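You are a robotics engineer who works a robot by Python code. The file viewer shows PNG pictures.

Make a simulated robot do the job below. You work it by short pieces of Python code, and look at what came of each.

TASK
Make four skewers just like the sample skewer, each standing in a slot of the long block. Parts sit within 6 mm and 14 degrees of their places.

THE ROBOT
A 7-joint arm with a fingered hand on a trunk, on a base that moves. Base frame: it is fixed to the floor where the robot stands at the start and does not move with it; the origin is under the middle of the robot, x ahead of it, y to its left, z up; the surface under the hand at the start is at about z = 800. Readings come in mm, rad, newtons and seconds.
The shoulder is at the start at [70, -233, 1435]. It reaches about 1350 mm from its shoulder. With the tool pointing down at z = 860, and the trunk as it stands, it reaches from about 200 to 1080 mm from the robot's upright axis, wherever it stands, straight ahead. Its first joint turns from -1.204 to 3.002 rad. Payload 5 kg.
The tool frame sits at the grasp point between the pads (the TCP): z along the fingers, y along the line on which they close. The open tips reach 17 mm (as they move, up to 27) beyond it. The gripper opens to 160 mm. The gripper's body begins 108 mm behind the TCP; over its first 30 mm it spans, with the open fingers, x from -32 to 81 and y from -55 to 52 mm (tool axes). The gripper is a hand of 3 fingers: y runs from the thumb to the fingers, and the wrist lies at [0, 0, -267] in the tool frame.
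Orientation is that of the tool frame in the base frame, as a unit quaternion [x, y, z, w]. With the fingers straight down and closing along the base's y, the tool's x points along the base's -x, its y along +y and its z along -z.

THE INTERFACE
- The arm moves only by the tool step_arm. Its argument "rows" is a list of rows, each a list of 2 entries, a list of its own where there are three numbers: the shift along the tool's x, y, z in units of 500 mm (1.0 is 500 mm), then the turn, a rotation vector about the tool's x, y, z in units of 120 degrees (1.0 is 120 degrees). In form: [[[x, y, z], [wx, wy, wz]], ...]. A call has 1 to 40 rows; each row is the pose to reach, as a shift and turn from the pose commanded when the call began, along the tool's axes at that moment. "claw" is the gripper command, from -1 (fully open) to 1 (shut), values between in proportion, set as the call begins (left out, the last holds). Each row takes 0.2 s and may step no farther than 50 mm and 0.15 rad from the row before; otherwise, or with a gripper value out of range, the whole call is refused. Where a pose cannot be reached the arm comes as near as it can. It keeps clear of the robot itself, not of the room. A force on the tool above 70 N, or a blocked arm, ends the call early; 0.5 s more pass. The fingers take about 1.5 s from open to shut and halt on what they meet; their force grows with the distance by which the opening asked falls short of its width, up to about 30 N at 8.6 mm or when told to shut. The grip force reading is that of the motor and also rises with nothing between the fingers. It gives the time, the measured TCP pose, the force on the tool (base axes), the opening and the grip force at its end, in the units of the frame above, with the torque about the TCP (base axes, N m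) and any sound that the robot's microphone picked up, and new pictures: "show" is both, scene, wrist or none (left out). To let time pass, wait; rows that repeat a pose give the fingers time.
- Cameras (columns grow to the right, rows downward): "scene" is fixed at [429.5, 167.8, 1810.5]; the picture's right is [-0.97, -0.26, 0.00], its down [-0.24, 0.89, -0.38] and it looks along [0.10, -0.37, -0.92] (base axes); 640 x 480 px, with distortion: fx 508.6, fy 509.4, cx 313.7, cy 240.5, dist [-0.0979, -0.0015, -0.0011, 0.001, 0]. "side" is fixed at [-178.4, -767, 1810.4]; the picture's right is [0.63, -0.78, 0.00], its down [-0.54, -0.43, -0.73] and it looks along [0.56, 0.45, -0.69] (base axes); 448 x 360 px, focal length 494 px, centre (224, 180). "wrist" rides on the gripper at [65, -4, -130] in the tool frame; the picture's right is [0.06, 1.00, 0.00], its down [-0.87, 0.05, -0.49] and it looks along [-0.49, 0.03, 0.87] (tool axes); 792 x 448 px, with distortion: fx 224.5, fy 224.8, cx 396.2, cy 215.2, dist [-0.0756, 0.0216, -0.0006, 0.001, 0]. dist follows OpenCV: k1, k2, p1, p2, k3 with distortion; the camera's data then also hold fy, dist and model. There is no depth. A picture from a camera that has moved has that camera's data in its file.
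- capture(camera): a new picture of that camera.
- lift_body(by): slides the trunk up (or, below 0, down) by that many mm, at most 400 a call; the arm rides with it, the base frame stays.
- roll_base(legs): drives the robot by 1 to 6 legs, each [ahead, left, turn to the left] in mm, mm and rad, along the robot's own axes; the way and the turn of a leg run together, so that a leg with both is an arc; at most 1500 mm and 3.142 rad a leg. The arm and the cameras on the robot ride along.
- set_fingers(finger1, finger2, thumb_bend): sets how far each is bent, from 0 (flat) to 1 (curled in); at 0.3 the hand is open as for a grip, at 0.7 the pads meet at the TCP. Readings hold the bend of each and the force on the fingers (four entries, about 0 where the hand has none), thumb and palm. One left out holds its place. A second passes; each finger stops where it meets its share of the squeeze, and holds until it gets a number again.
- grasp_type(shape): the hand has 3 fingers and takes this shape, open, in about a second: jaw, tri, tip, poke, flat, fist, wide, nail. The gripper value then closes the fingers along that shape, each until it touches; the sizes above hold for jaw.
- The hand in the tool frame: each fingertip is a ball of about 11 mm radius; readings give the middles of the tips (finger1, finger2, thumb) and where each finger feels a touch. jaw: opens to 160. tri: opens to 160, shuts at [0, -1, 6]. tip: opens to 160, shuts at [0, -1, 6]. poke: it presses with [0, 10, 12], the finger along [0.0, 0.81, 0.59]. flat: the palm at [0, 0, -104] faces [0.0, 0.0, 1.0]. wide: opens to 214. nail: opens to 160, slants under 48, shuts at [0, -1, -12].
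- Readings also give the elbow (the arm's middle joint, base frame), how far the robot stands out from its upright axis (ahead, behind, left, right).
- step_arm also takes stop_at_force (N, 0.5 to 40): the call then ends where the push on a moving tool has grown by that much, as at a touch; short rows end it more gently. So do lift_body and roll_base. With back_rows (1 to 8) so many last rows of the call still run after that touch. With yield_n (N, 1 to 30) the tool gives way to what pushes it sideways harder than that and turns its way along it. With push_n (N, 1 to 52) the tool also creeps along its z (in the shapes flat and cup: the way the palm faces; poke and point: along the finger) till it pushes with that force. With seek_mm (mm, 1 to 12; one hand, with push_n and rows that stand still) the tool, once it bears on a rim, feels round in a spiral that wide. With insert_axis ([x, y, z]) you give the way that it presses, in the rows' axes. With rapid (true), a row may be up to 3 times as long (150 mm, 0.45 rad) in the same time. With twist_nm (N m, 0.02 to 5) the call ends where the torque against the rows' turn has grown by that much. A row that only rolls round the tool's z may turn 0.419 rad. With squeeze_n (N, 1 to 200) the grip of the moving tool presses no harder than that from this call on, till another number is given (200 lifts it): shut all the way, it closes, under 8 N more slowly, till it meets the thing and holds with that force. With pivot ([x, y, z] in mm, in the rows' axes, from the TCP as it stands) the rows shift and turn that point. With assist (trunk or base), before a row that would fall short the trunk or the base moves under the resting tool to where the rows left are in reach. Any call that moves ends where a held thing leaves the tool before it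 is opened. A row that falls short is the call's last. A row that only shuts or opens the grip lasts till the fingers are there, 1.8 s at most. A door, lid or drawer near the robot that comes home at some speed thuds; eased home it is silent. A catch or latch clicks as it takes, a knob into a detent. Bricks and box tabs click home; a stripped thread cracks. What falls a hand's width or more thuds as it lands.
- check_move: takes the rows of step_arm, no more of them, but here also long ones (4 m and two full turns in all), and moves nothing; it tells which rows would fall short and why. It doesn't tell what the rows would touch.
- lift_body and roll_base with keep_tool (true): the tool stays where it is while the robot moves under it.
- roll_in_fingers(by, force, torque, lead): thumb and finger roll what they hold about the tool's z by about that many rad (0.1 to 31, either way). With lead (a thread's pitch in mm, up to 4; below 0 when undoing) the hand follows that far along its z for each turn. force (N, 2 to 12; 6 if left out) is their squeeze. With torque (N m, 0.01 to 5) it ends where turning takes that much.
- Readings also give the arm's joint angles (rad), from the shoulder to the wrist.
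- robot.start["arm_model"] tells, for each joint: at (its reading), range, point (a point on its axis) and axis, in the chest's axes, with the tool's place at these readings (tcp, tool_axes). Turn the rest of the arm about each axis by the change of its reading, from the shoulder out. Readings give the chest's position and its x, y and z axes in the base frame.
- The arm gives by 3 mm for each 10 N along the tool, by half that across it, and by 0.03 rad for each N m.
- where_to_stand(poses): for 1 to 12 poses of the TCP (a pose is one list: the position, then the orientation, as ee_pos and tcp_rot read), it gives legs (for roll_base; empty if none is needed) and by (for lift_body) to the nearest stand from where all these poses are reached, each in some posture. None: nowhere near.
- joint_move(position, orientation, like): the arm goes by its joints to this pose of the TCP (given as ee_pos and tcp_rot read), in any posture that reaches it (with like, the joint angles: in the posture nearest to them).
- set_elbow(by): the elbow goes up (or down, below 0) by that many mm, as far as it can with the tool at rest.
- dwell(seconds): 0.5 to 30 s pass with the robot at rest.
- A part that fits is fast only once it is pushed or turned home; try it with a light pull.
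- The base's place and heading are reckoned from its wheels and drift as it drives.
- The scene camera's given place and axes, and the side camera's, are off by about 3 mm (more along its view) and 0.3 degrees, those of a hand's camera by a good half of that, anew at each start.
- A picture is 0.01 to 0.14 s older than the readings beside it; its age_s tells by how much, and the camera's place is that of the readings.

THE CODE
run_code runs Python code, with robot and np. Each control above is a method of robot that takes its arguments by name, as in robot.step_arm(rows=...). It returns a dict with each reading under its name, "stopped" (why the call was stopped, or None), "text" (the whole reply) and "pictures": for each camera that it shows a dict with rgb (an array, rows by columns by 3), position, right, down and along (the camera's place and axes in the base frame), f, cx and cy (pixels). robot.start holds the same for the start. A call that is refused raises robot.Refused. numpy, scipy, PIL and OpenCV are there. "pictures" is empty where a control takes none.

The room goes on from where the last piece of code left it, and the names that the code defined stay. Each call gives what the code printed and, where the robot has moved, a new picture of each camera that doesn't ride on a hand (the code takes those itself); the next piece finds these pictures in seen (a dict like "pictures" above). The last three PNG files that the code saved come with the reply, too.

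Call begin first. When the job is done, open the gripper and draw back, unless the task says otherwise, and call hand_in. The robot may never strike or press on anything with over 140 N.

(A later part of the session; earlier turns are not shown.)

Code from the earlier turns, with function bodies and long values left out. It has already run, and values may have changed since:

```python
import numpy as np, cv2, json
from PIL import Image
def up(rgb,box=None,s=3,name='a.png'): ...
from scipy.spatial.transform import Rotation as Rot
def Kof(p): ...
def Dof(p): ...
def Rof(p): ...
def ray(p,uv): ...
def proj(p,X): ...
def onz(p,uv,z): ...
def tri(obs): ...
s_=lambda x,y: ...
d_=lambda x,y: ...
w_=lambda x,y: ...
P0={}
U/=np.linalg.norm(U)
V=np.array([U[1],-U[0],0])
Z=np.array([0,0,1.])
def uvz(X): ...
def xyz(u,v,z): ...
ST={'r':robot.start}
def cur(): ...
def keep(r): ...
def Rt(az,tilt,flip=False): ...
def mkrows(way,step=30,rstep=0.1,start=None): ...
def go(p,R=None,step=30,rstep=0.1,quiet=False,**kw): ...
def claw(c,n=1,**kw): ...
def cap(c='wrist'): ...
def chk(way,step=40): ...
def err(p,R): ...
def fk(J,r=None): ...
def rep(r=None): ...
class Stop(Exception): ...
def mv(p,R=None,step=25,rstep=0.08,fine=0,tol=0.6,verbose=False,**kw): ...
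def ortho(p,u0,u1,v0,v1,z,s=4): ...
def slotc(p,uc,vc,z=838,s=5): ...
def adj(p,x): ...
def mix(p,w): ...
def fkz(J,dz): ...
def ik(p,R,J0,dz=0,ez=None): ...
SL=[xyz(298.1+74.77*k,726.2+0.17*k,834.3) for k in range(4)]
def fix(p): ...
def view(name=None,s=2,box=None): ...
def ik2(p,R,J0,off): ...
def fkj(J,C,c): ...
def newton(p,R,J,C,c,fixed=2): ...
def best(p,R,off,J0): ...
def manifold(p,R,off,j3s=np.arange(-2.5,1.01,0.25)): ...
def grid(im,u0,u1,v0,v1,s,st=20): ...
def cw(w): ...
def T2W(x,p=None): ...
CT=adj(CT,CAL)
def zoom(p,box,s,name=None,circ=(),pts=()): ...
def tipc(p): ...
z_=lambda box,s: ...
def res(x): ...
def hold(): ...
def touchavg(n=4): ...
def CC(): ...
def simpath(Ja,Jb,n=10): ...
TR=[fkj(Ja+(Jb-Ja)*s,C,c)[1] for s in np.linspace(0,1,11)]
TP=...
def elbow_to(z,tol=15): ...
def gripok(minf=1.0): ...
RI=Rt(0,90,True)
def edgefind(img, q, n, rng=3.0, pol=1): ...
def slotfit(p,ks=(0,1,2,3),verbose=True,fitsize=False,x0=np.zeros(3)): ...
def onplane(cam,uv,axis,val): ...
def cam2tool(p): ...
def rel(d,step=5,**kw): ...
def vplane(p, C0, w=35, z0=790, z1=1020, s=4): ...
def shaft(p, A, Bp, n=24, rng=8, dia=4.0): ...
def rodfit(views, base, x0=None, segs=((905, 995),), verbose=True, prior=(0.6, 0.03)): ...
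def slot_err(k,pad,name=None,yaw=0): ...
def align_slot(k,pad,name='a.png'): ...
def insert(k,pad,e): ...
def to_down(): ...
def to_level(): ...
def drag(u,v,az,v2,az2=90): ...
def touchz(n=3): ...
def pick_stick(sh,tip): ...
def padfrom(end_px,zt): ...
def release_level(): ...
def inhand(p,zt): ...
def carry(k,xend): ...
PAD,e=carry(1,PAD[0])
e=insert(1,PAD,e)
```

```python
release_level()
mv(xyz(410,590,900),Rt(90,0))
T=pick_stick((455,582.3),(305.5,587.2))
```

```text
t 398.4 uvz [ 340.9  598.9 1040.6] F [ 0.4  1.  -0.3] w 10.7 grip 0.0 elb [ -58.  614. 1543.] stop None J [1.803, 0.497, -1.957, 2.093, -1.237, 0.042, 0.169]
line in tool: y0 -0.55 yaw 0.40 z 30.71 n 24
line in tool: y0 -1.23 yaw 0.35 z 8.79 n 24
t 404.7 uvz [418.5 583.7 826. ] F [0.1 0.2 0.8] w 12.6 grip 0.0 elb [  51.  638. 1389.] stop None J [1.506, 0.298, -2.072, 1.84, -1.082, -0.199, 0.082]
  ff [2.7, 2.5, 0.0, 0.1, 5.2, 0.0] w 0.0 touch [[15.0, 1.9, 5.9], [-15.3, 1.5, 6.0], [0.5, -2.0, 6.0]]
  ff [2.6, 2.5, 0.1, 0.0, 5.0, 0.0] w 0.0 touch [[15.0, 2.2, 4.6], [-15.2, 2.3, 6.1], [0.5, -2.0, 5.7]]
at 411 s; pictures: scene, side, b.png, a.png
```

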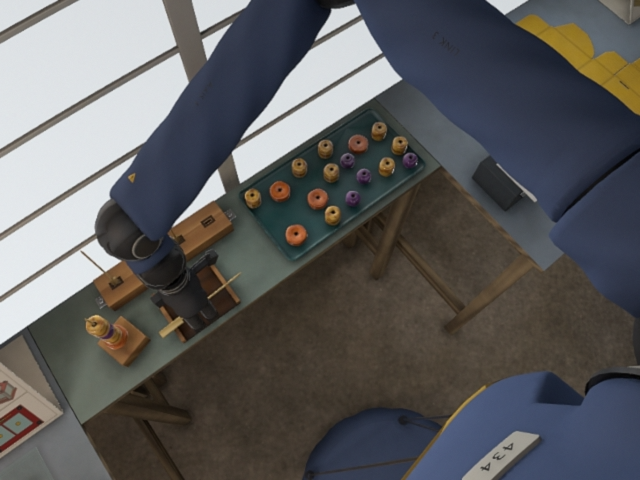

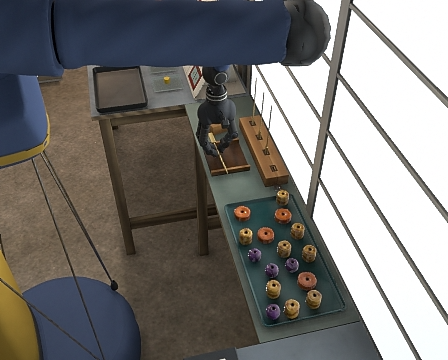

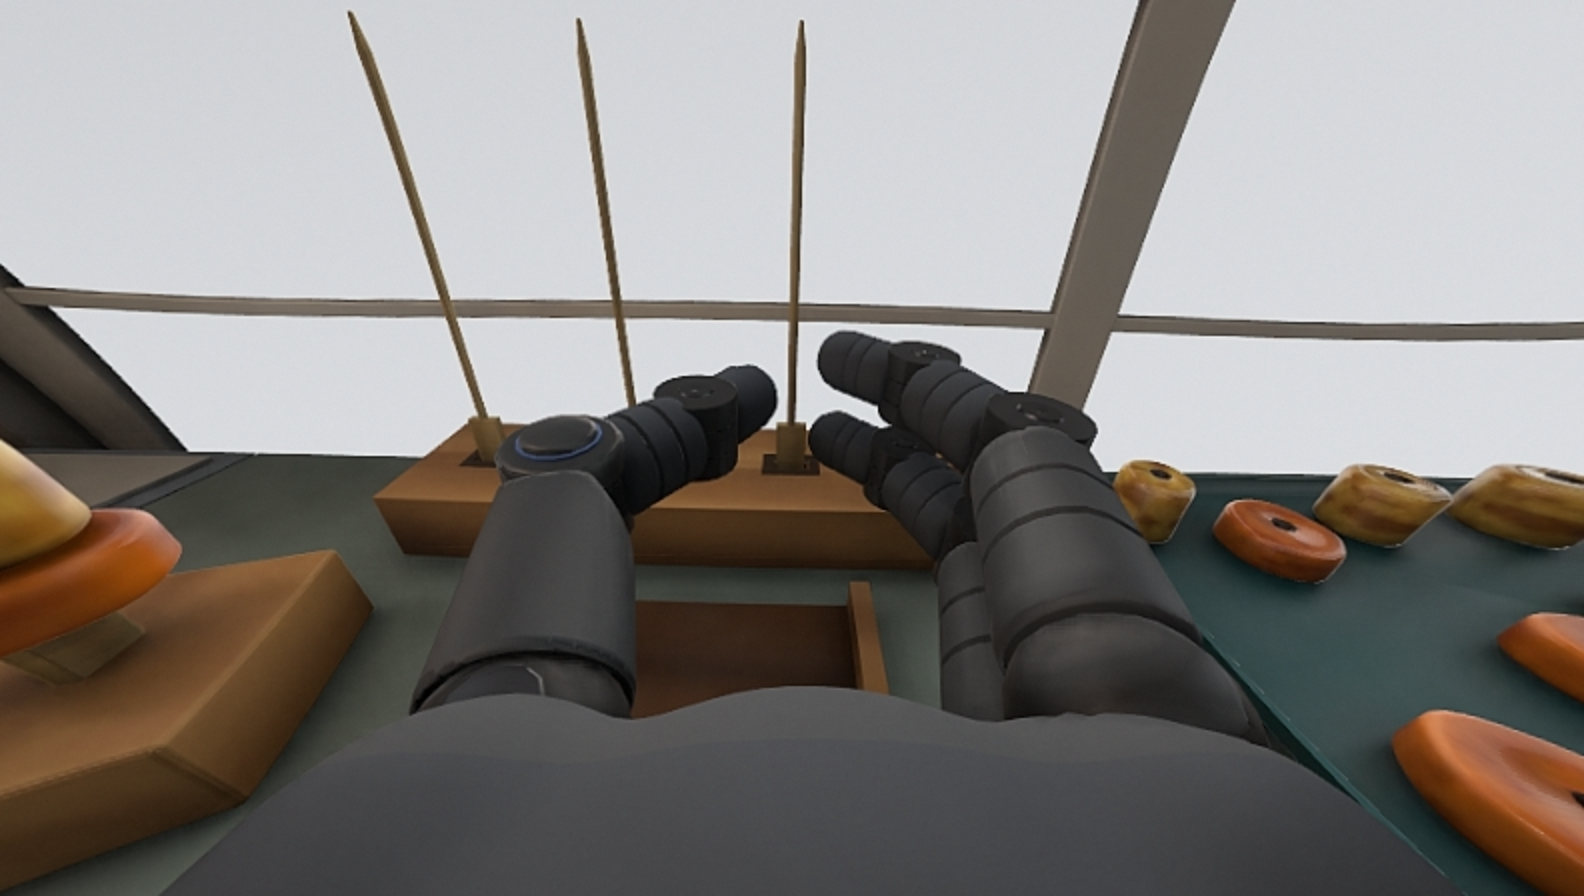

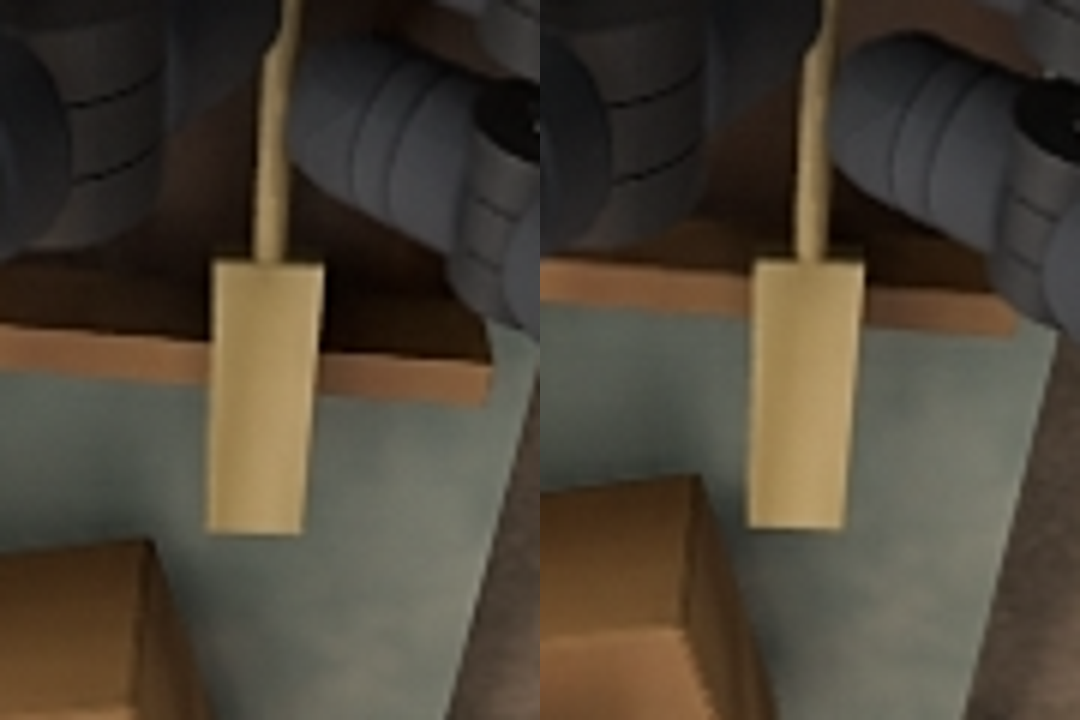

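```python
PAD=padfrom(z_((350,200),6)(256,529),5.9); print(PAD)
PAD,e=carry(0,PAD[0])
```

```text
[-83.6   1.4   5.9]
t 432.3 uvz [ 358.8  620.  1036.5] F [-0.1  0.2 -0.4] w 0.0 grip 4.9 elb [-95. 134. 929.] stop None J [0.005, 0.394, -0.997, 2.187, 1.087, -0.323, 1.422]
  t 432.3 ff [2.9, 2.7, 0.0, 0.0, 5.5, 0.0] tips [[14.8, 10.9, 5.9], [-15.4, 11.9, 6.4], [0.6, -11.9, 5.1]] touch [[15.2, 2.3, 6.3], [-15.4, 2.8, 6.3], [0.3, -1.6, 5.7]]
  ff [2.8, 2.7, 0.0, 0.0, 5.5, 0.0] w 0.0 touch [[14.8, 2.0, 6.2], [-15.0, 1.9, 6.2], [0.1, -2.3, 5.8]]
in hand: y0 0.35 yaw -0.41 n 24
[-83.6   0.9   6.1]
t 436.9 uvz [299.  720.7 933.2] F [ 0.7  0.3 -0.4] w 0.0 grip 4.6 elb [-78. 163. 929.] stop None J [0.054, 0.372, -0.895, 1.881, 1.094, -0.267, 1.656]
  t 436.9 ff [2.8, 2.7, 0.0, 0.1, 5.5, 0.0] tips [[14.8, 10.9, 5.9], [-15.4, 11.9, 6.4], [0.6, -11.9, 5.1]] touch [[15.3, 1.6, 5.6], [-15.4, 2.4, 5.8], [0.5, -2.7, 5.9]]
in hand: y0 0.42 yaw -0.50 n 24
slot - handle end [-0.68, 1.19, -15.03] shift [-0.6  1.5  0.2] axis [-0.4  0.2]
slot - handle end [0.93, -0.31, -7.68] shift [-1.1  1.1  1. ] axis [-0.5  0.3]
slot - handle end [0.17, 0.24, -3.37] shift [-1.5  1.5  0.9] axis [-0.4  0.2]
at 438 s; pictures: scene, side, a.png
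```

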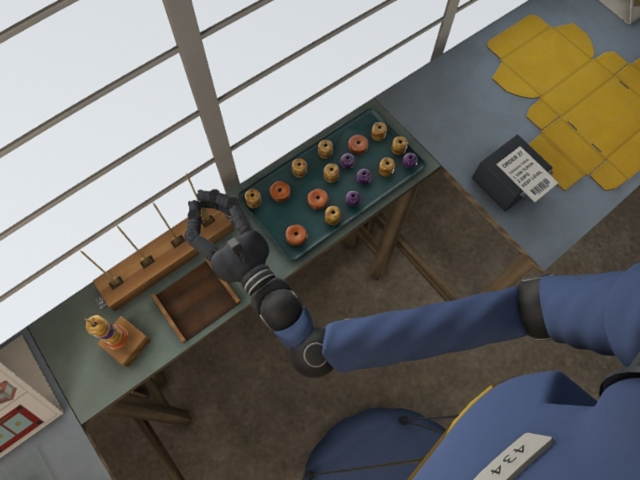

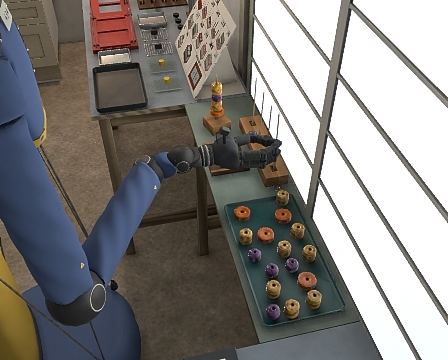

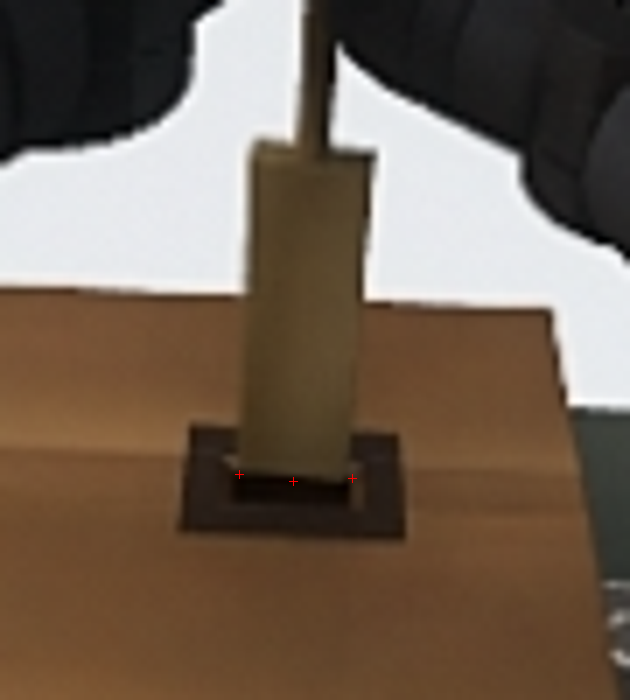

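```python
e=insert(0,PAD,e)
```

```text
t 440.0 ff [2.8, 3.0, 0.0, 0.0, 5.8, 0.1] tips [[14.8, 10.9, 5.9], [-15.4, 11.9, 6.4], [0.6, -11.9, 5.1]] touch [[14.8, 1.7, 5.4], [-15.1, 1.8, 6.4], [-0.9, -2.1, 4.8]]
slot - handle end [-0.13, 0.43, 5.15] shift [-1.2  1.8  2. ] axis [-0.5  0.3]
  t 441.9 ff [3.0, 2.9, 0.1, 0.0, 5.9, 0.0] tips [[14.8, 10.9, 5.9], [-15.4, 11.9, 6.4], [0.6, -11.9, 5.1]] touch [[14.8, 1.5, 5.9], [-14.8, 2.2, 6.1], [0.9, -2.6, 5.8]]
slot - handle end [0.06, 0.16, 12.86] shift [-1.2  1.2  0.7] axis [-0.4  0.3]
  t 443.8 ff [2.9, 3.0, 0.0, 0.1, 5.8, 0.0] tips [[14.8, 10.9, 5.9], [-15.4, 11.9, 6.4], [0.6, -11.9, 5.1]] touch [[14.7, 2.1, 6.5], [-14.6, 1.9, 5.9], [-0.6, -2.5, 6.4]]
slot - handle end [-0.3, 0.14, 22.31] shift [-1.2  1.6  0.3] axis [-0.4  0.3]
t 445.5 uvz [297.2 722.2 893. ] F [ 0.4 -0.2  2.7] w 0.0 grip 4.8 elb [-74. 157. 930.] stop stopped in row 6: the force on the tool changed by as much as was asked; the commanded pose now lies on the row's line, as far along as the tool got J [0.049, 0.363, -0.899, 1.796, 1.08, -0.22, 1.726]
  t 445.5 ff [2.9, 3.0, 0.0, 0.0, 6.0, 0.0] tips [[14.8, 10.9, 5.9], [-15.4, 11.9, 6.4], [0.6, -11.9, 5.1]] touch [[15.2, 1.7, 5.6], [-15.4, 2.1, 6.4], [-0.5, -1.9, 5.4]]
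slot - handle end [-0.12, -0.45, 25.87] shift [-1.   1.5  0.9] axis [-0.4  0.3]
at 446 s; pictures: scene, side, a.png
```

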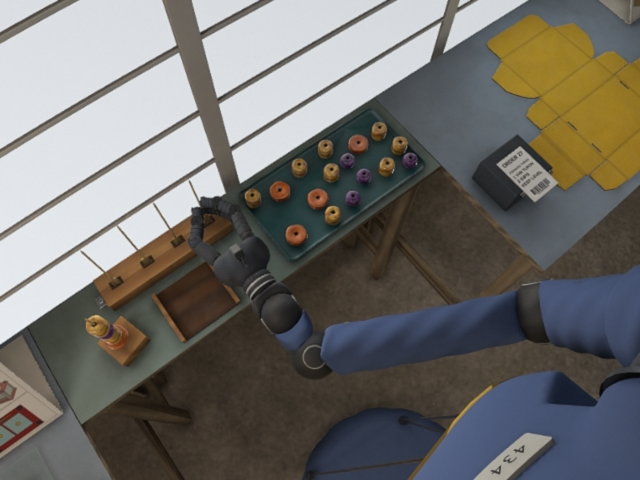

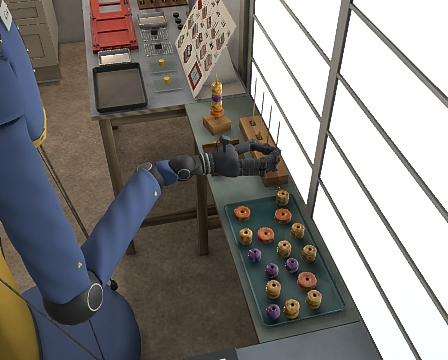

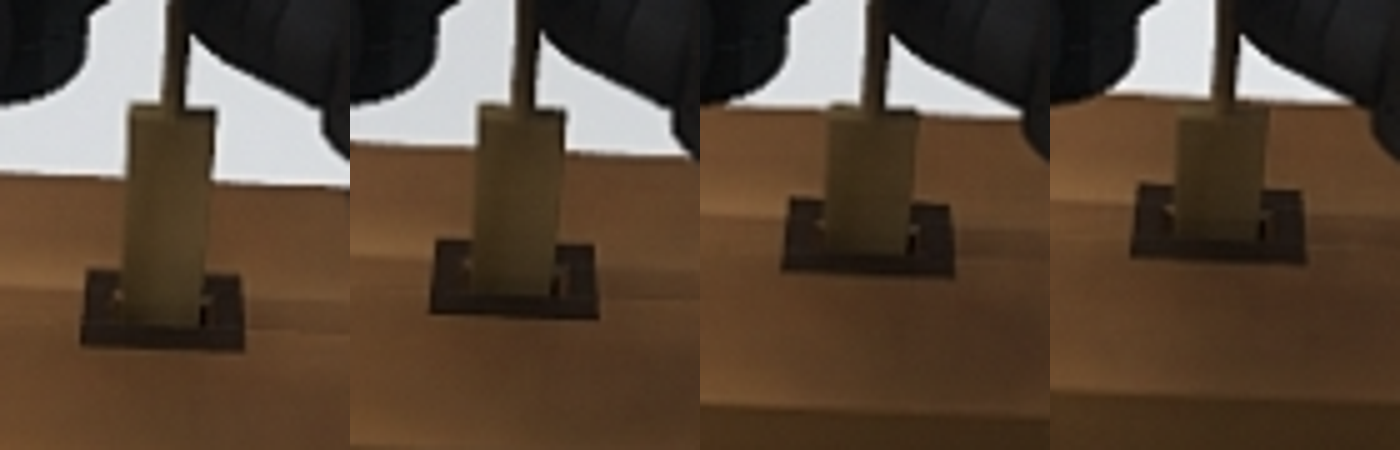

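```python
claw(cw(12),3); q,Q=cur(); rel(-45*Q[:,2]+[0,0,3],step=8)
mv(xyz(298,660,930),RI); LV1=view()
mv(xyz(420,660,930),RI); LV2=view('b.png')
mv(TP[10],TR[10],step=25); to_down()
TV=[]
mv(xyz(120,600,1000),Rt(90,0),claw=cw(70))
mv(xyz(130,640,930),Rt(90,0)); TV.append(view())
mv(xyz(0,640,930),Rt(90,0)); TV.append(view())
mv(xyz(-90,640,930),Rt(90,0)); TV.append(view());rep()
mv(xyz(-70,660,930),Rt(0,10)); TV.append(view());rep()
mv(xyz(80,660,930),Rt(0,10)); TV.append(view());rep()
Image.fromarray(np.vstack([np.hstack([TV[i]['rgb'] for i in (0,2)]),np.hstack([TV[i]['rgb'] for i in (3,4)])])).save('a.png')
```

```text
t 467.5 uvz [ 338.7  600.6 1038. ] F [-0.4 -1.6  0.6] w 11.0 grip 0.1 elb [ -62.  618. 1538.] stop None J [1.752, 0.504, -1.944, 2.082, -1.244, -0.009, 0.155]
t 474.5 uvz [-91.  637.4 929.5] F [0.4 0.1 0.4] w 69.0 grip 0.1 elb [-384.  387. 1467.] stop None J [1.731, 1.23, -2.145, 1.995, -1.161, -0.131, -0.67]
t 479.0 uvz [-69.2 661.5 930. ] F [-0.4  0.   0.7] w 69.0 grip 0.2 elb [-394.  376. 1444.] stop None J [1.569, 1.26, -1.969, 2.046, -1.105, -0.323, 0.901]
t 480.7 uvz [ 77.5 661.4 931.5] F [ 0.7 -0.2 -0.8] w 69.1 grip 0.1 elb [-304.  483. 1429.] stop None J [1.515, 1.009, -1.902, 2.089, -1.194, -0.379, 1.216]
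at 481 s; pictures: scene, side, b.png, a.png
```

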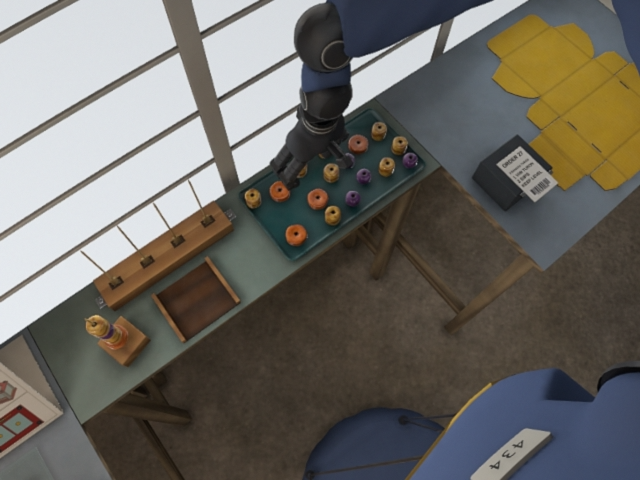

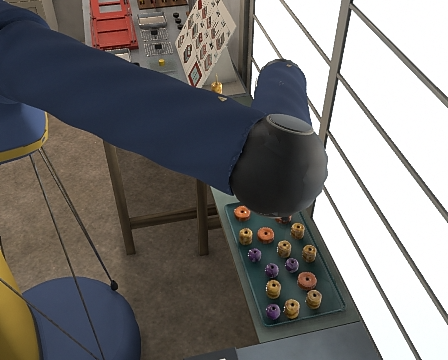

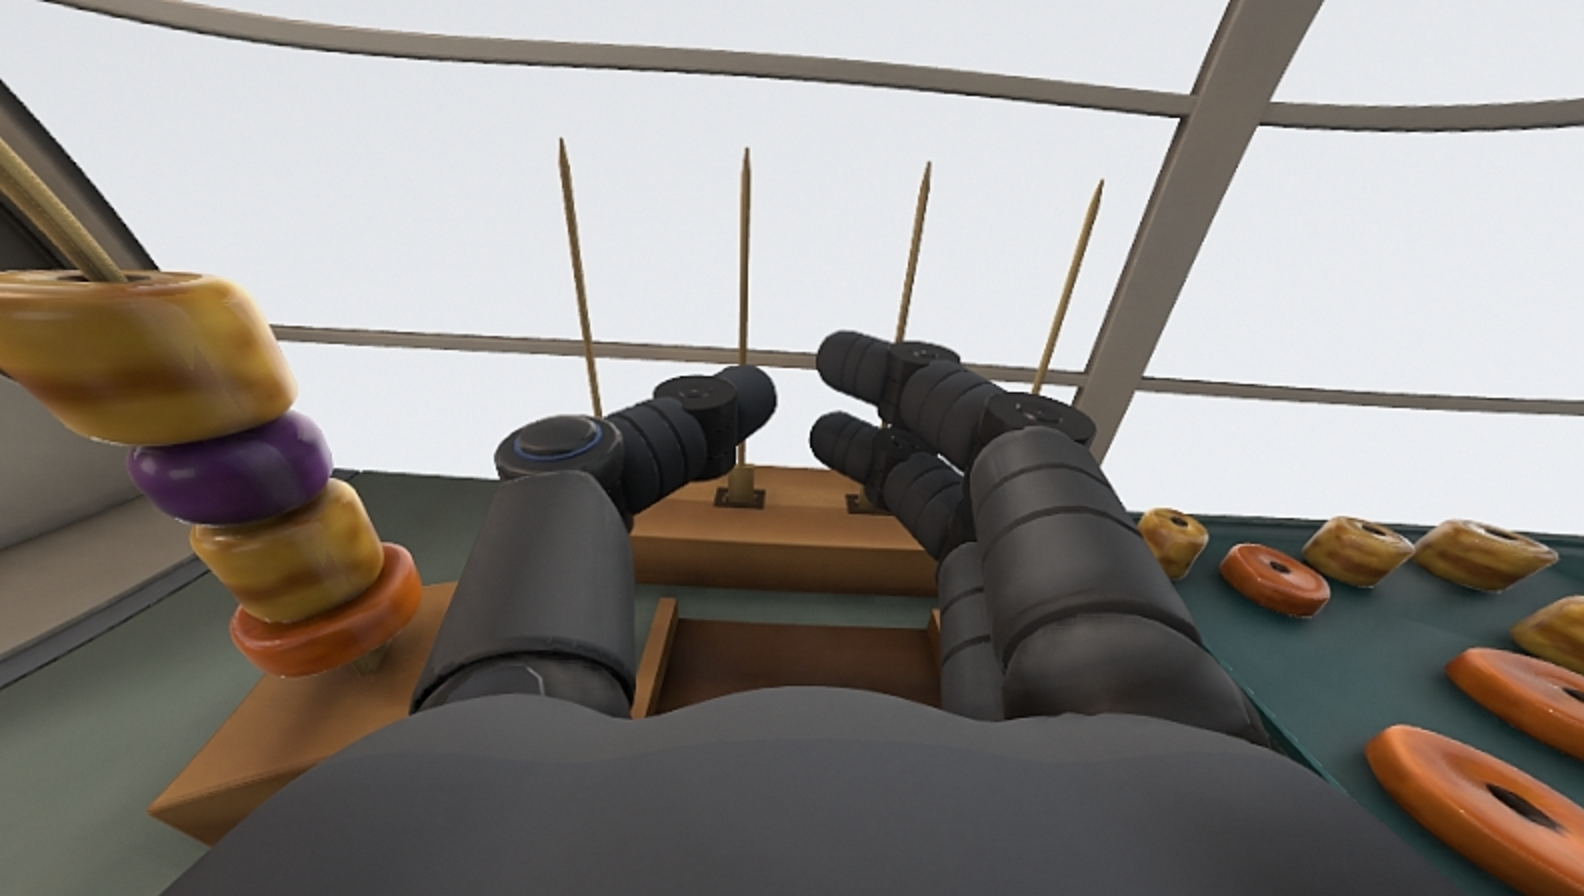

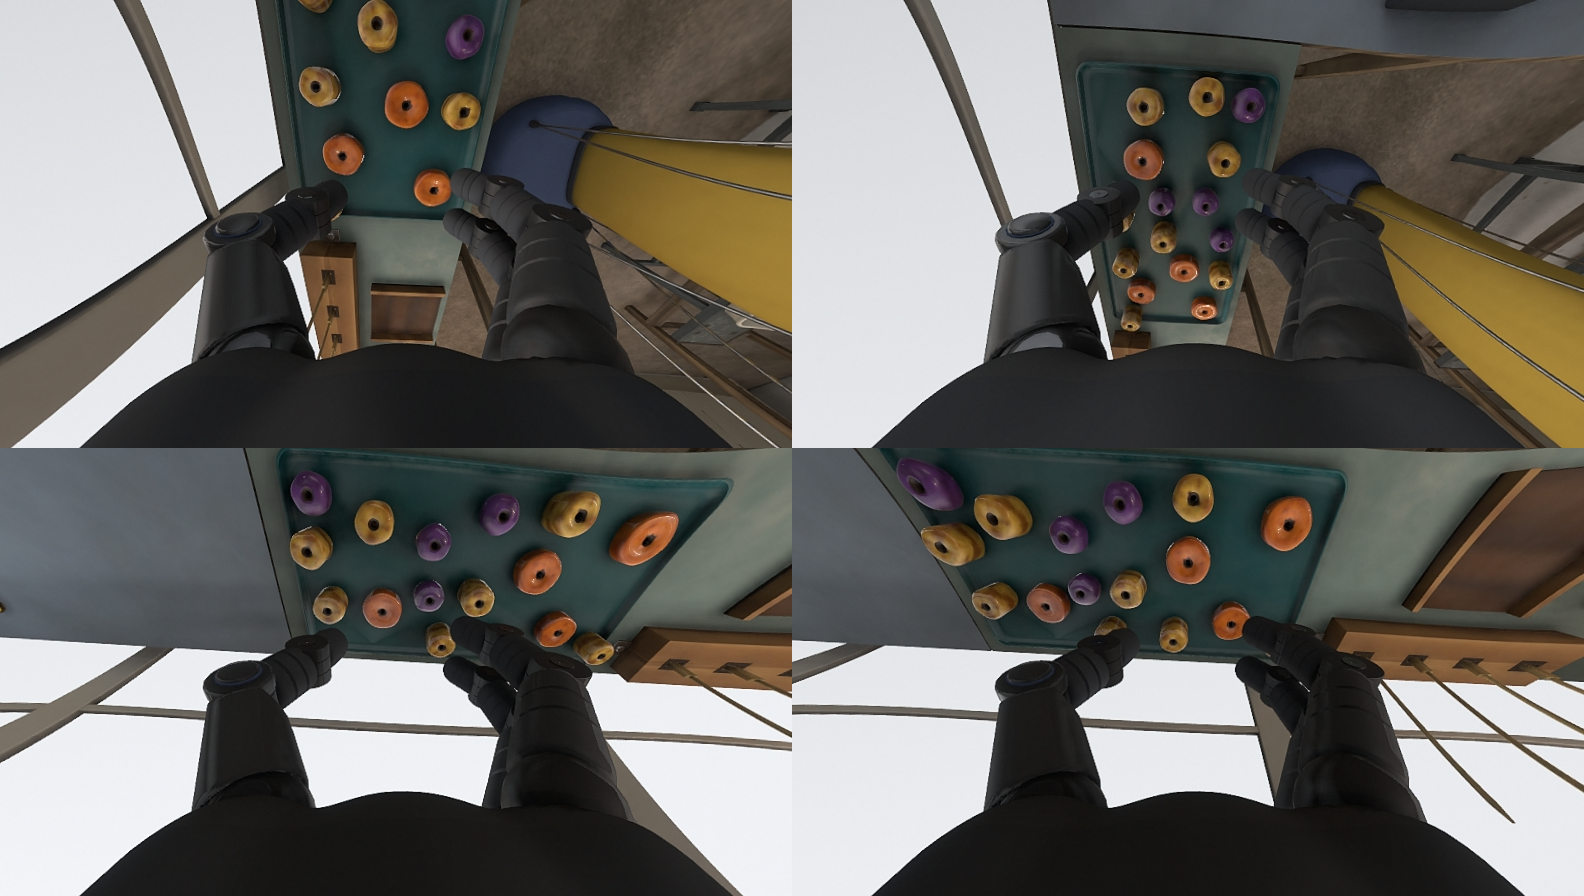

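```python
def holepx(p,X,rad=9):
    q=proj(p,X); sc=224.5/((np.array(X)-p['position'])@np.array(p['along'])); r=int(rad*sc)+1
    x0,y0=int(round(q[0])),int(round(q[1]))
    if x0-r<0 or y0-r<0 or x0+r>=792 or y0+r>=448: return None
    im=p['rgb'][y0-r:y0+r+1,x0-r:x0+r+1].astype(float); g=im.max(2); sat=(im.max(2)-im.min(2))
    if np.median(sat)<15: return None
    hi=np.percentile(g,70); lo=g.min(); m=(g<lo+0.45*(hi-lo)).astype(np.uint8)
    n,lab,st,cen=cv2.connectedComponentsWithStats(m)
    if n<2: return None
    c=[i for i in range(1,n) if st[i,4]>8*sc*sc]
    if not c: return None
    i=min(c,key=lambda i:np.linalg.norm(cen[i]-r))
    if st[i,4]>130*sc*sc: return None
    return cen[i]+[x0-r,y0-r]
BD={}
for k in P0:
    if k[0] in 'yop' and k[1].isdigit():
        X=P0[k]+xyz(3,-2,-4)
        for it in range(2):
            obs=[(p,holepx(p,X)) for p in TV]; obs=[o for o in obs if o[1] is not None]
            X,e=tri(obs)
            while e.max()>2 and len(obs)>2:
                obs.pop(int(np.argmax(e))); X,e=tri(obs)
        BD[k]=X; print(k,uvz(X),e)
B=(-190,230,540,770)
im=grid(ortho(TV[1],*B,830,3),*B,3)
for k,X in BD.items():
    u,v,z=uvz(X); c=(int((B[1]-u)*3),int((B[3]-v)*3)); cv2.circle(im,c,int({'y':16.5,'o':22,'p':16}[k[0]]*3),(255,255,255),1); cv2.putText(im,k,c,0,0.5,(255,255,255),1)
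Image.fromarray(im).save('a.png')
s1,s2=slotfit(LV1),slotfit(LV2)
for k in range(4):
    x,Lf=rodfit([(LV1,s1),(LV2,s2)],SL[k]-10*Z,segs=((935,995),)); print(uvz(Lf(1007)))
Image.fromarray(np.vstack([zoom(LV1,(80,50,600,130),3),zoom(LV2,(80,50,600,130),3)])).save('b.png')
```

```text
y1 [189.6 719.  835.2] [0.6 0.5 0.4]
o1 [129.6 700.4 819. ] [0.7 0.8 0.5 0.2 0.8]
o2 [163.8 595.1 819.8] [0.3 0.9 0.5 0.4 0.3]
o3 [ 75.  634.8 819.4] [0.4 0.6 0.4 0.2 0.5]
o4 [-85.2 689.  819.9] [0.7 0.2 0.5 0.2]
y2 [ 62.6 717.8 836. ] [0.5 0.3 0.4]
y3 [-13.2 721.8 834.6] [0.5 0.5]
y4 [ 14.1 664.  836.8] [0.4 0.7 0.5 0.2 0.6]
y5 [ 76.2 580.7 836.7] [0.5 0.4 0.2 0.4]
y6 [-142.2  683.4  837.1] [0.1 0.2 0.1]
y7 [-153.7  625.5  837.2] [0.3 0.2 0.2]
y8 [-93.8 601.  837.4] [0.4 0.3 0.1 0.2]
p1 [ 15.6 587.7 829.6] [0.4 0.7 0.3 0.3 0.5]
p2 [-35.6 667.9 829.8] [1.  0.4 0.3 0.4]
p3 [-38.7 615.3 830. ] [0.7 0.4 0.2 0.2]
p4 [-148.3  583.5  830.2] [0.4 0.2 0.3]
slot shift [-2.21, 2.29, 1.56] size [-0.0, 0.03] sd [0.17, 0.1, 0.13] n [25 11  1 26] rms 0.09
slot shift [-1.01, 1.28, 1.15] size [0.01, 0.02] sd [0.38, 0.29, 0.36] n [ 0 18 25  0] rms 0.09
rod [0.61, 0.03] lean deg [-0.05, 1.5] n 48 med 0.05
[ 298.6  731.  1007. ]
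rod [0.23, 0.14] lean deg [-0.03, 1.57] n 48 med 0.06
[ 373.   731.5 1007. ]
rod [-0.97, 0.0] lean deg [0.17, 1.8] n 48 med 0.05
[ 447.2  732.3 1007. ]
rod [-0.55, 0.38] lean deg [-0.16, 1.09] n 48 med 0.04
[ 521.4  730.6 1007. ]
at 481 s; pictures: a.png, b.png
```

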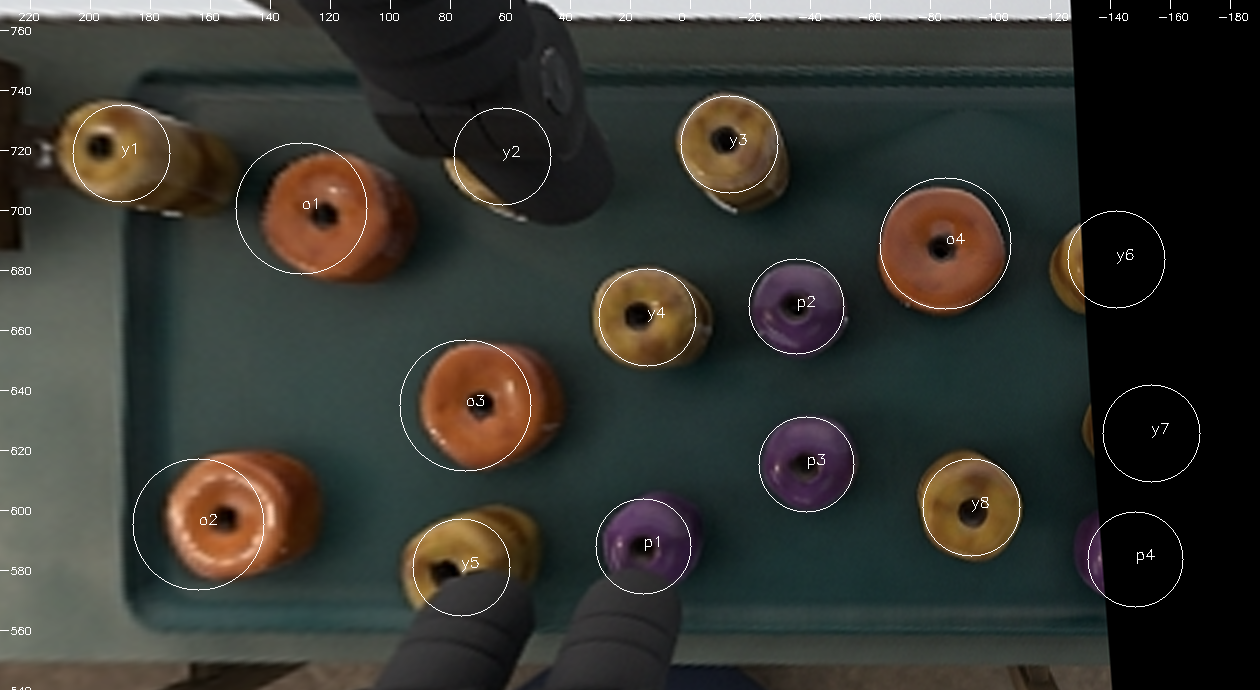

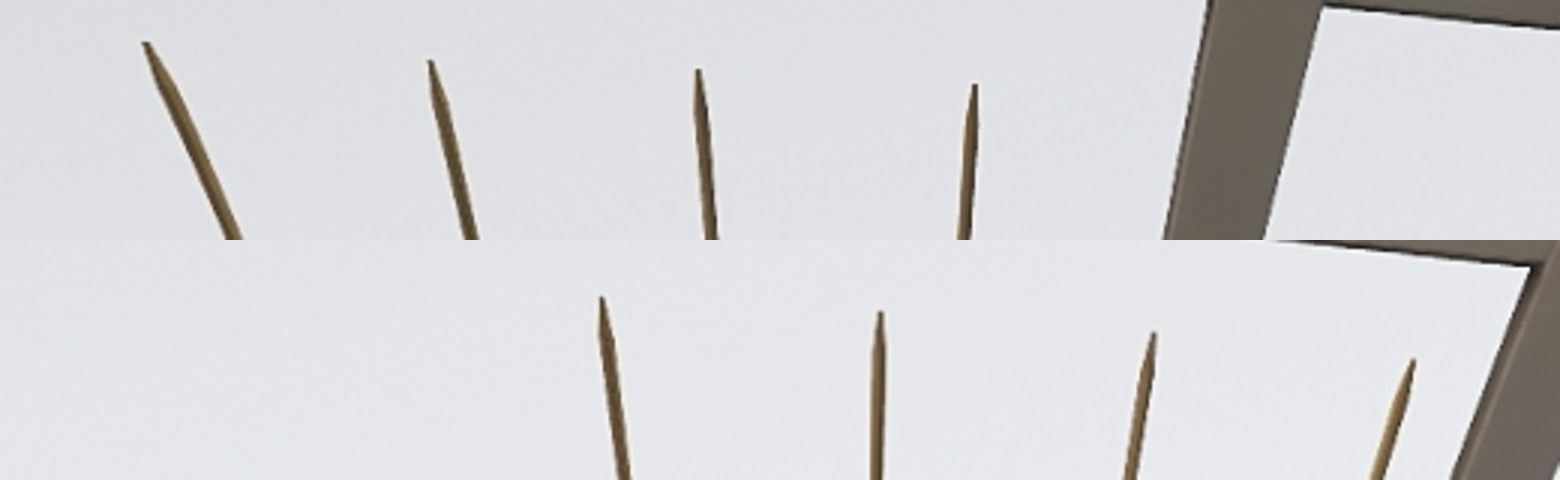

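```python
B=(-200,240,530,790)
Image.fromarray(np.vstack([grid(ortho(TV[i],*B,806,3),*B,3) for i in (2,4)])).save('a.png')
Image.fromarray(np.hstack([zoom(LV1,(420,0,640,260),3),zoom(LV2,(490,0,710,260),3)])).save('b.png')
print(uvz(TV[2]['position']),uvz(TV[4]['position']))
```

```text
[-157.7  641.4 1063.2] [  73.9  572.9 1051.2]
at 481 s; pictures: a.png, b.png
```

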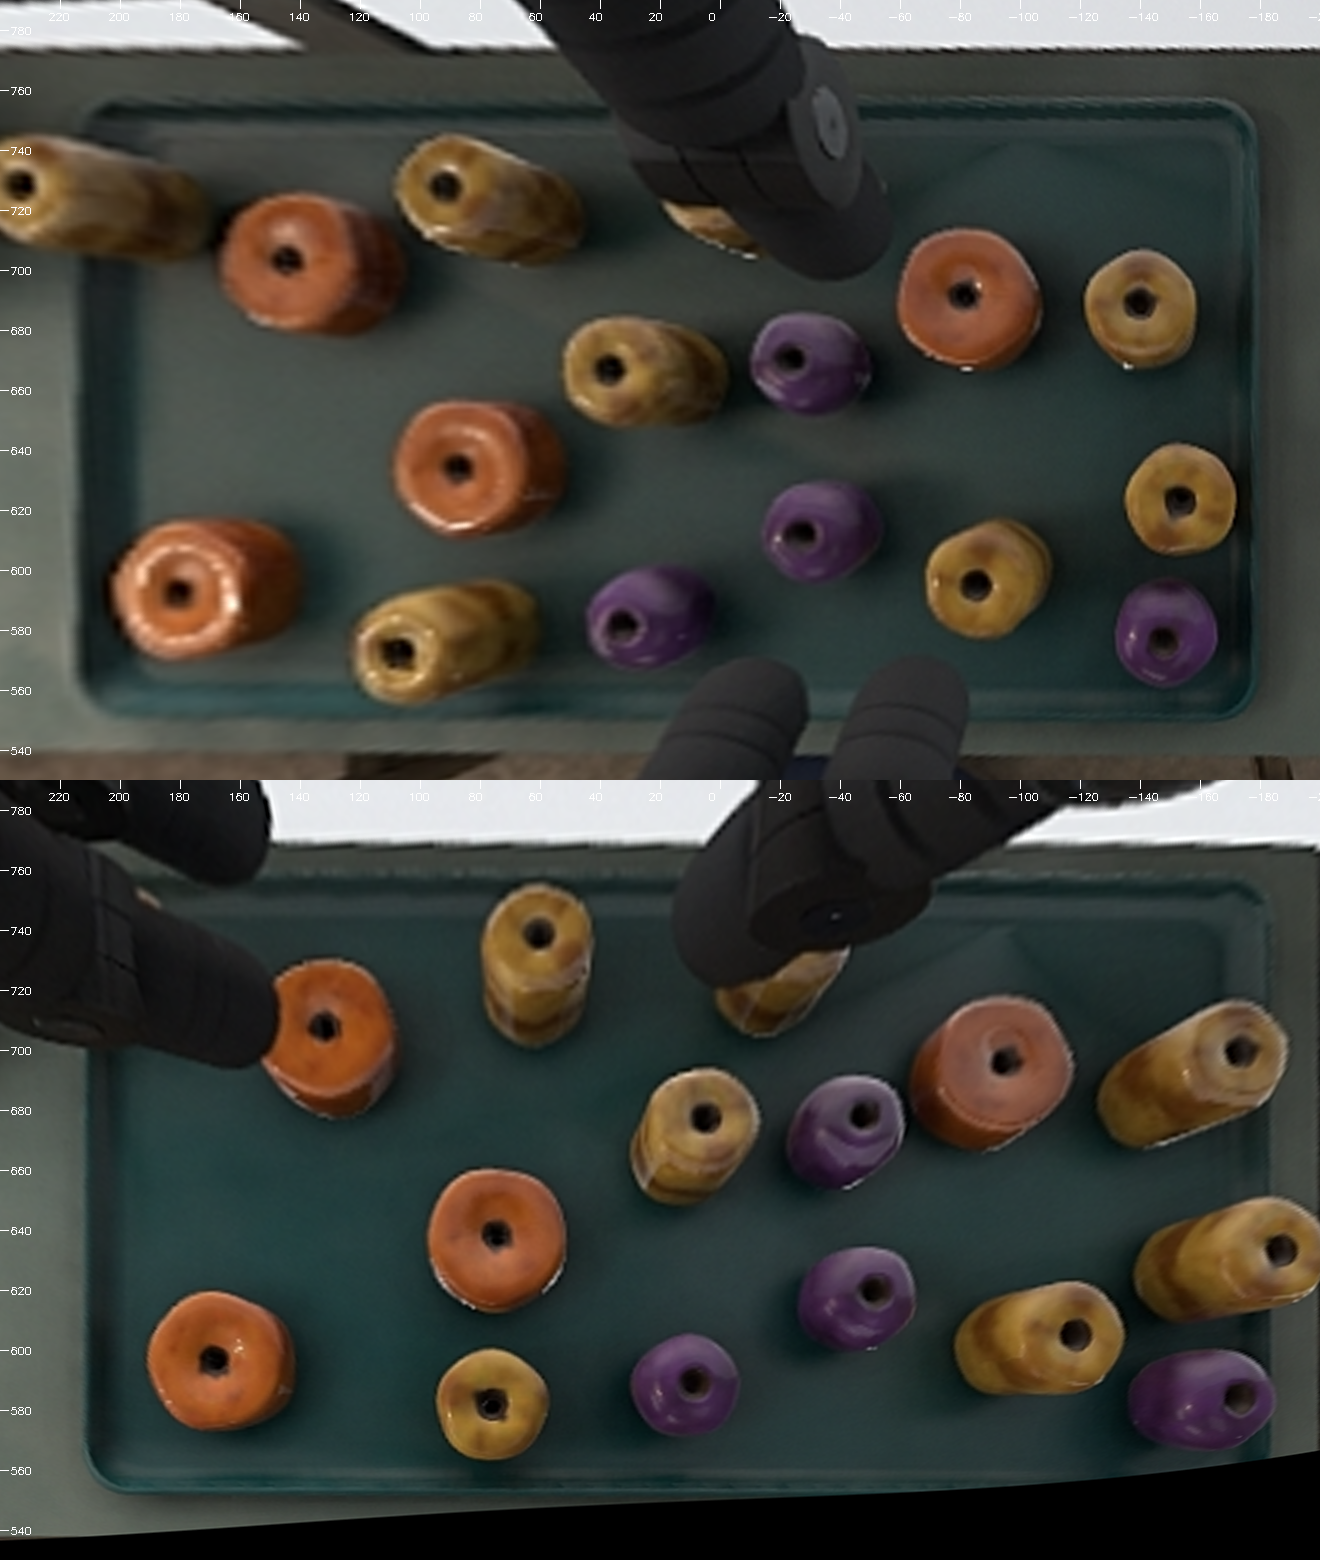

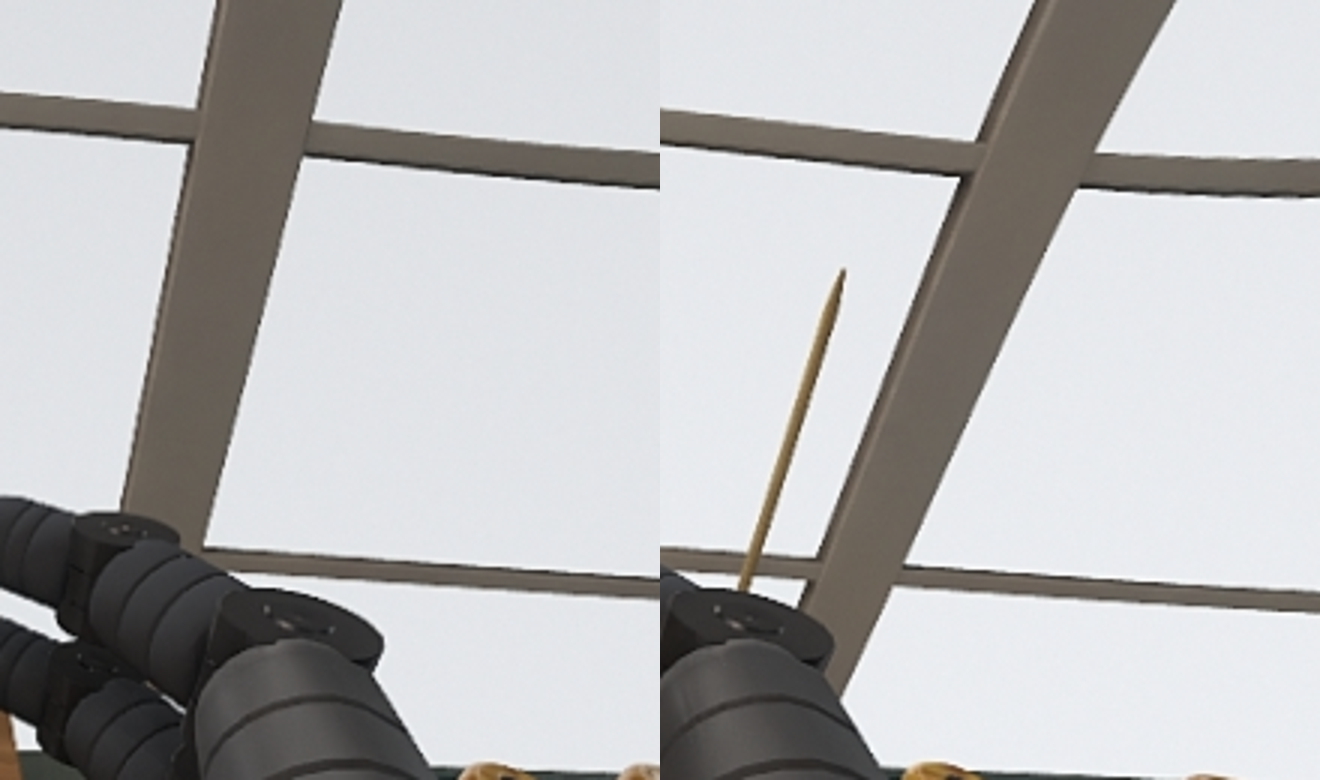

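```python
f1,f2=z_((420,0),3),z_((490,0),3)
for a,b in [((203,108),(325,143)),((312,121),(436,153))]: 
    X,e=tri([(LV1,f1(*a)),(LV2,f2(*b))]); print('post',uvz(X),e)
DIA={'y':33.5,'o':44.5,'p':32.5}; FLOOR=801
GZ={'y':824.,'o':814.5,'p':816.}      # height of the fingertip ball centres
def gripgeom(c):
    D=DIA[c]; wf=2*(np.sqrt((D/2+10.5)**2-225)-10.3); w=(wf+D)/2; return w,(D-w)/2
def handpts(w):
    P=[]
    for x,s,y0,r in [(15,1,w/2+10.3,11),(-15,1,w/2+10.3,11),(0,-1,w/2+12.3,12)]:
        sl=np.radians(38-0.33*w)
        a=np.array([x,s*y0,6]); b=a+30*np.array([0,s*np.sin(sl),-np.cos(sl)]); c_=np.array([x,s*(48+w*0.3),-55]); d=np.array([x,s*36,-105])
        for t in np.linspace(0,1,6): P.append(np.r_[a+(b-a)*t,r+2*t]); P.append(np.r_[b+(c_-b)*t,14]); P.append(np.r_[c_+(d-c_)*t,16])
    return np.array(P)
def grippose(k,az,tilt):
    c=k[0]; w,yc=gripgeom(c); R=Rt(az,tilt); X=BD[k].copy(); X[2]=GZ[c]
    return X-R@[0,yc,6],R,w
def clearance(k,az,tilt,others,marg=10):
    t,R,w=grippose(k,az,tilt); H=handpts(w+marg); W=t+H[:,:3]@R.T; r=H[:,3]; m=99
    for o in others:
        dr=np.linalg.norm(W[:,:2]-BD[o][:2],axis=1)-DIA[o[0]]/2; dz=W[:,2]-(BD[o][2]+1)
        d=np.where(dz>0,np.hypot(np.maximum(dr,0),dz),dr)-r; m=min(m,d.min())
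    uu,vv=W@U,W@V; din=np.min([uu+174,205-uu,vv-557,751-vv],0)
    rim=(np.hypot(np.maximum(din,0),np.maximum(W[:,2]-809,0))-r).min()
    wr=t-R[:,2]*360; wall=min((795-vv-r).min(),795-(wr@V)-70)
    return m,rim,wall
def bestaz(k,left,tilt=7,rng_=range(-80,181,5)):
    o=[j for j in left if j!=k]; sc=[]
    for az in rng_:
        m,rim,wall=clearance(k,az,tilt,o); sc.append((min(m,12,rim+4,wall)-0.01*abs(az-38),az,m,rim,wall))
    return max(sc)
left=list(BD)
for c in 'oypy':
    for i in range(4):
        cand=[(bestaz(k,left),k) for k in left if k[0]==c]; (s,az,m,rim,wall),k=max(cand); left.remove(k)
        print(k,az,'gap %.1f rim %.1f wall %.1f'%(m,rim,wall))
```

```text
post [ 210.3  813.  1055.4] [0.4 0.4]
post [ 173.1  807.6 1053.9] [0.3 0.3]
o4 95 gap 13.1 rim 10.8 wall 24.6
o1 55 gap 11.4 rim 7.0 wall 29.6
o3 -10 gap 9.1 rim 58.0 wall 126.2
o2 5 gap 9.3 rim -1.7 wall 174.2
y2 35 gap 14.1 rim 8.3 wall 31.8
y3 0 gap 12.8 rim 11.1 wall 47.3
y8 80 gap 19.1 rim 8.3 wall 118.3
y4 80 gap 12.8 rim 42.3 wall 55.3
p2 15 gap 13.0 rim 62.7 wall 99.6
p3 90 gap 12.2 rim 18.7 wall 102.1
p1 155 gap 5.2 rim -0.5 wall 96.0
p4 20 gap 11.4 rim -5.0 wall 181.4
y5 -10 gap 99.0 rim 8.1 wall 180.9
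y1 50 gap 99.0 rim 4.1 wall 17.4
y6 35 gap 10.0 rim 3.5 wall 66.2
y7 -80 gap 99.0 rim 8.8 wall 95.5
at 481 s; pictures: none, as the robot has not moved
```

```python
TILT=7; LEFT=list(BD); HT={'y':36.,'o':18.5,'p':29.}
def touchpts(n=2):
    T=[]
    for i in range(n):
        r=keep(robot.dwell(seconds=0.5)); t=r.get('touch')
        if t is not None and all(a is not None for a in t): T.append(t)
    print('  ff',r['finger forces'],'w',r['width'],'touch',np.mean(T,0).round(1).tolist() if T else r.get('touch'))
    return np.mean(T,0) if T else None
def tipcam(p): c=dict(CT); c['rgb']=p['rgb']; return c
def pick_bead(k,az,marg=11,sq=6,gz=0):
    c=k[0]; t,R,w=grippose(k,az,TILT); t=t+gz*Z
    q,Q=cur()
    mv([t[0],t[1],max(q[2],905) if q[2]<960 else 930],R,step=30,rstep=0.12,claw=cw(w+marg))
    mv(t+45*Z,R,step=15)
    ims=[]
    for h in (22 if c=='o' else 18,0):
        p=view(); uv=holepx(p,BD[k]); X=onz(p,uv,BD[k][2]); tc,Rc=cam2tool(p)
        goal=np.array([X[0],X[1],GZ[c]+gz])-R@[0,gripgeom(c)[1],6]+h*Z
        print(' hole off',uvz(X-BD[k])[:2],'move',uvz(goal-tc))
        r=rel(goal-tc,step=5,stop_at_force=3)
        if r['stopped']: view('a.png'); raise Stop('touch on the way down')
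    p=view(); uv=holepx(p,BD[k]); tc,Rc=cam2tool(p); h0=Rc.T@(onz(p,uv,BD[k][2])-tc); ims.append(zoom(p,(320,120,480,260),3,pts=[uv]))
    claw(1.0,3,squeeze_n=sq); T=touchpts()
    p=view(); uv=holepx(p,BD[k]); tc,Rc=cam2tool(p); h1=Rc.T@(onz(p,uv,BD[k][2])-tc); ims.append(zoom(p,(320,120,480,260),3,pts=[uv])); ax=Rc.T@Z
    if T is None: Image.fromarray(np.hstack(ims)).save('a.png'); raise Stop('not three contacts')
    rel([0,0,45],step=8); T=touchpts()
    p=view(); uv2=holepx(tipcam(p),h1); ims.append(zoom(p,(320,120,480,260),3,pts=[uv2])); h2=onplane(CT,uv2,2,h1[2])
    Image.fromarray(np.hstack(ims)).save('a.png')
    # centre of the three contacts, seen along the bead axis
    e1=np.cross([0,1,0],-ax); e1/=np.linalg.norm(e1); e2=np.cross(-ax,e1); P2=np.c_[T@e1,T@e2]
    s=np.linalg.solve(np.c_[2*P2,np.ones(3)],(P2**2).sum(1)); rad=np.sqrt(s[2]+s[0]**2+s[1]**2)
    print(' hole in tool: open',h0,'shut',h1,'lifted',h2,'| across: hole',np.array([h2@e1,h2@e2]),'contacts',s[:2],'r %.1f'%rad,'grip below top %.1f'%((h2-T.mean(0))@ax))
    LEFT.remove(k)
    return dict(k=k,c=c,top=h2,ax=ax,uv=uv2,w=ST['r']['width'],cc=s[:2],e=(e1,e2))
G=pick_bead('o3',-10)
```

```text
hole off [-0.   0.8] move [ -1.    1.6 -22.7]
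 hole off [-0.9  0.5] move [  0.6  -0.1 -21.1]
t 486.3 uvz [ 74.6 634.9 824.7] F [-0.3  0.8  1.3] w 51.7 grip 0.0 elb [-286.  495. 1378.] stop stopped in row 5: the force on the tool changed by as much as was asked; the commanded pose now lies on the row's line, as far along as the tool got J [1.414, 0.958, -1.988, 2.007, -1.079, -0.426, 1.337]
Traceback (most recent call last):
  File "code62", line 36, in <module>
    G=pick_bead('o3',-10)
  File "code62", line 22, in pick_bead
    if r['stopped']: view('a.png'); raise Stop('touch on the way down')
                                    ^^^^^^^^^^^^^^^^^^^^^^^^^^^^^^^^^^^
Stop: touch on the way down
at 486 s; pictures: scene, side, a.png
```

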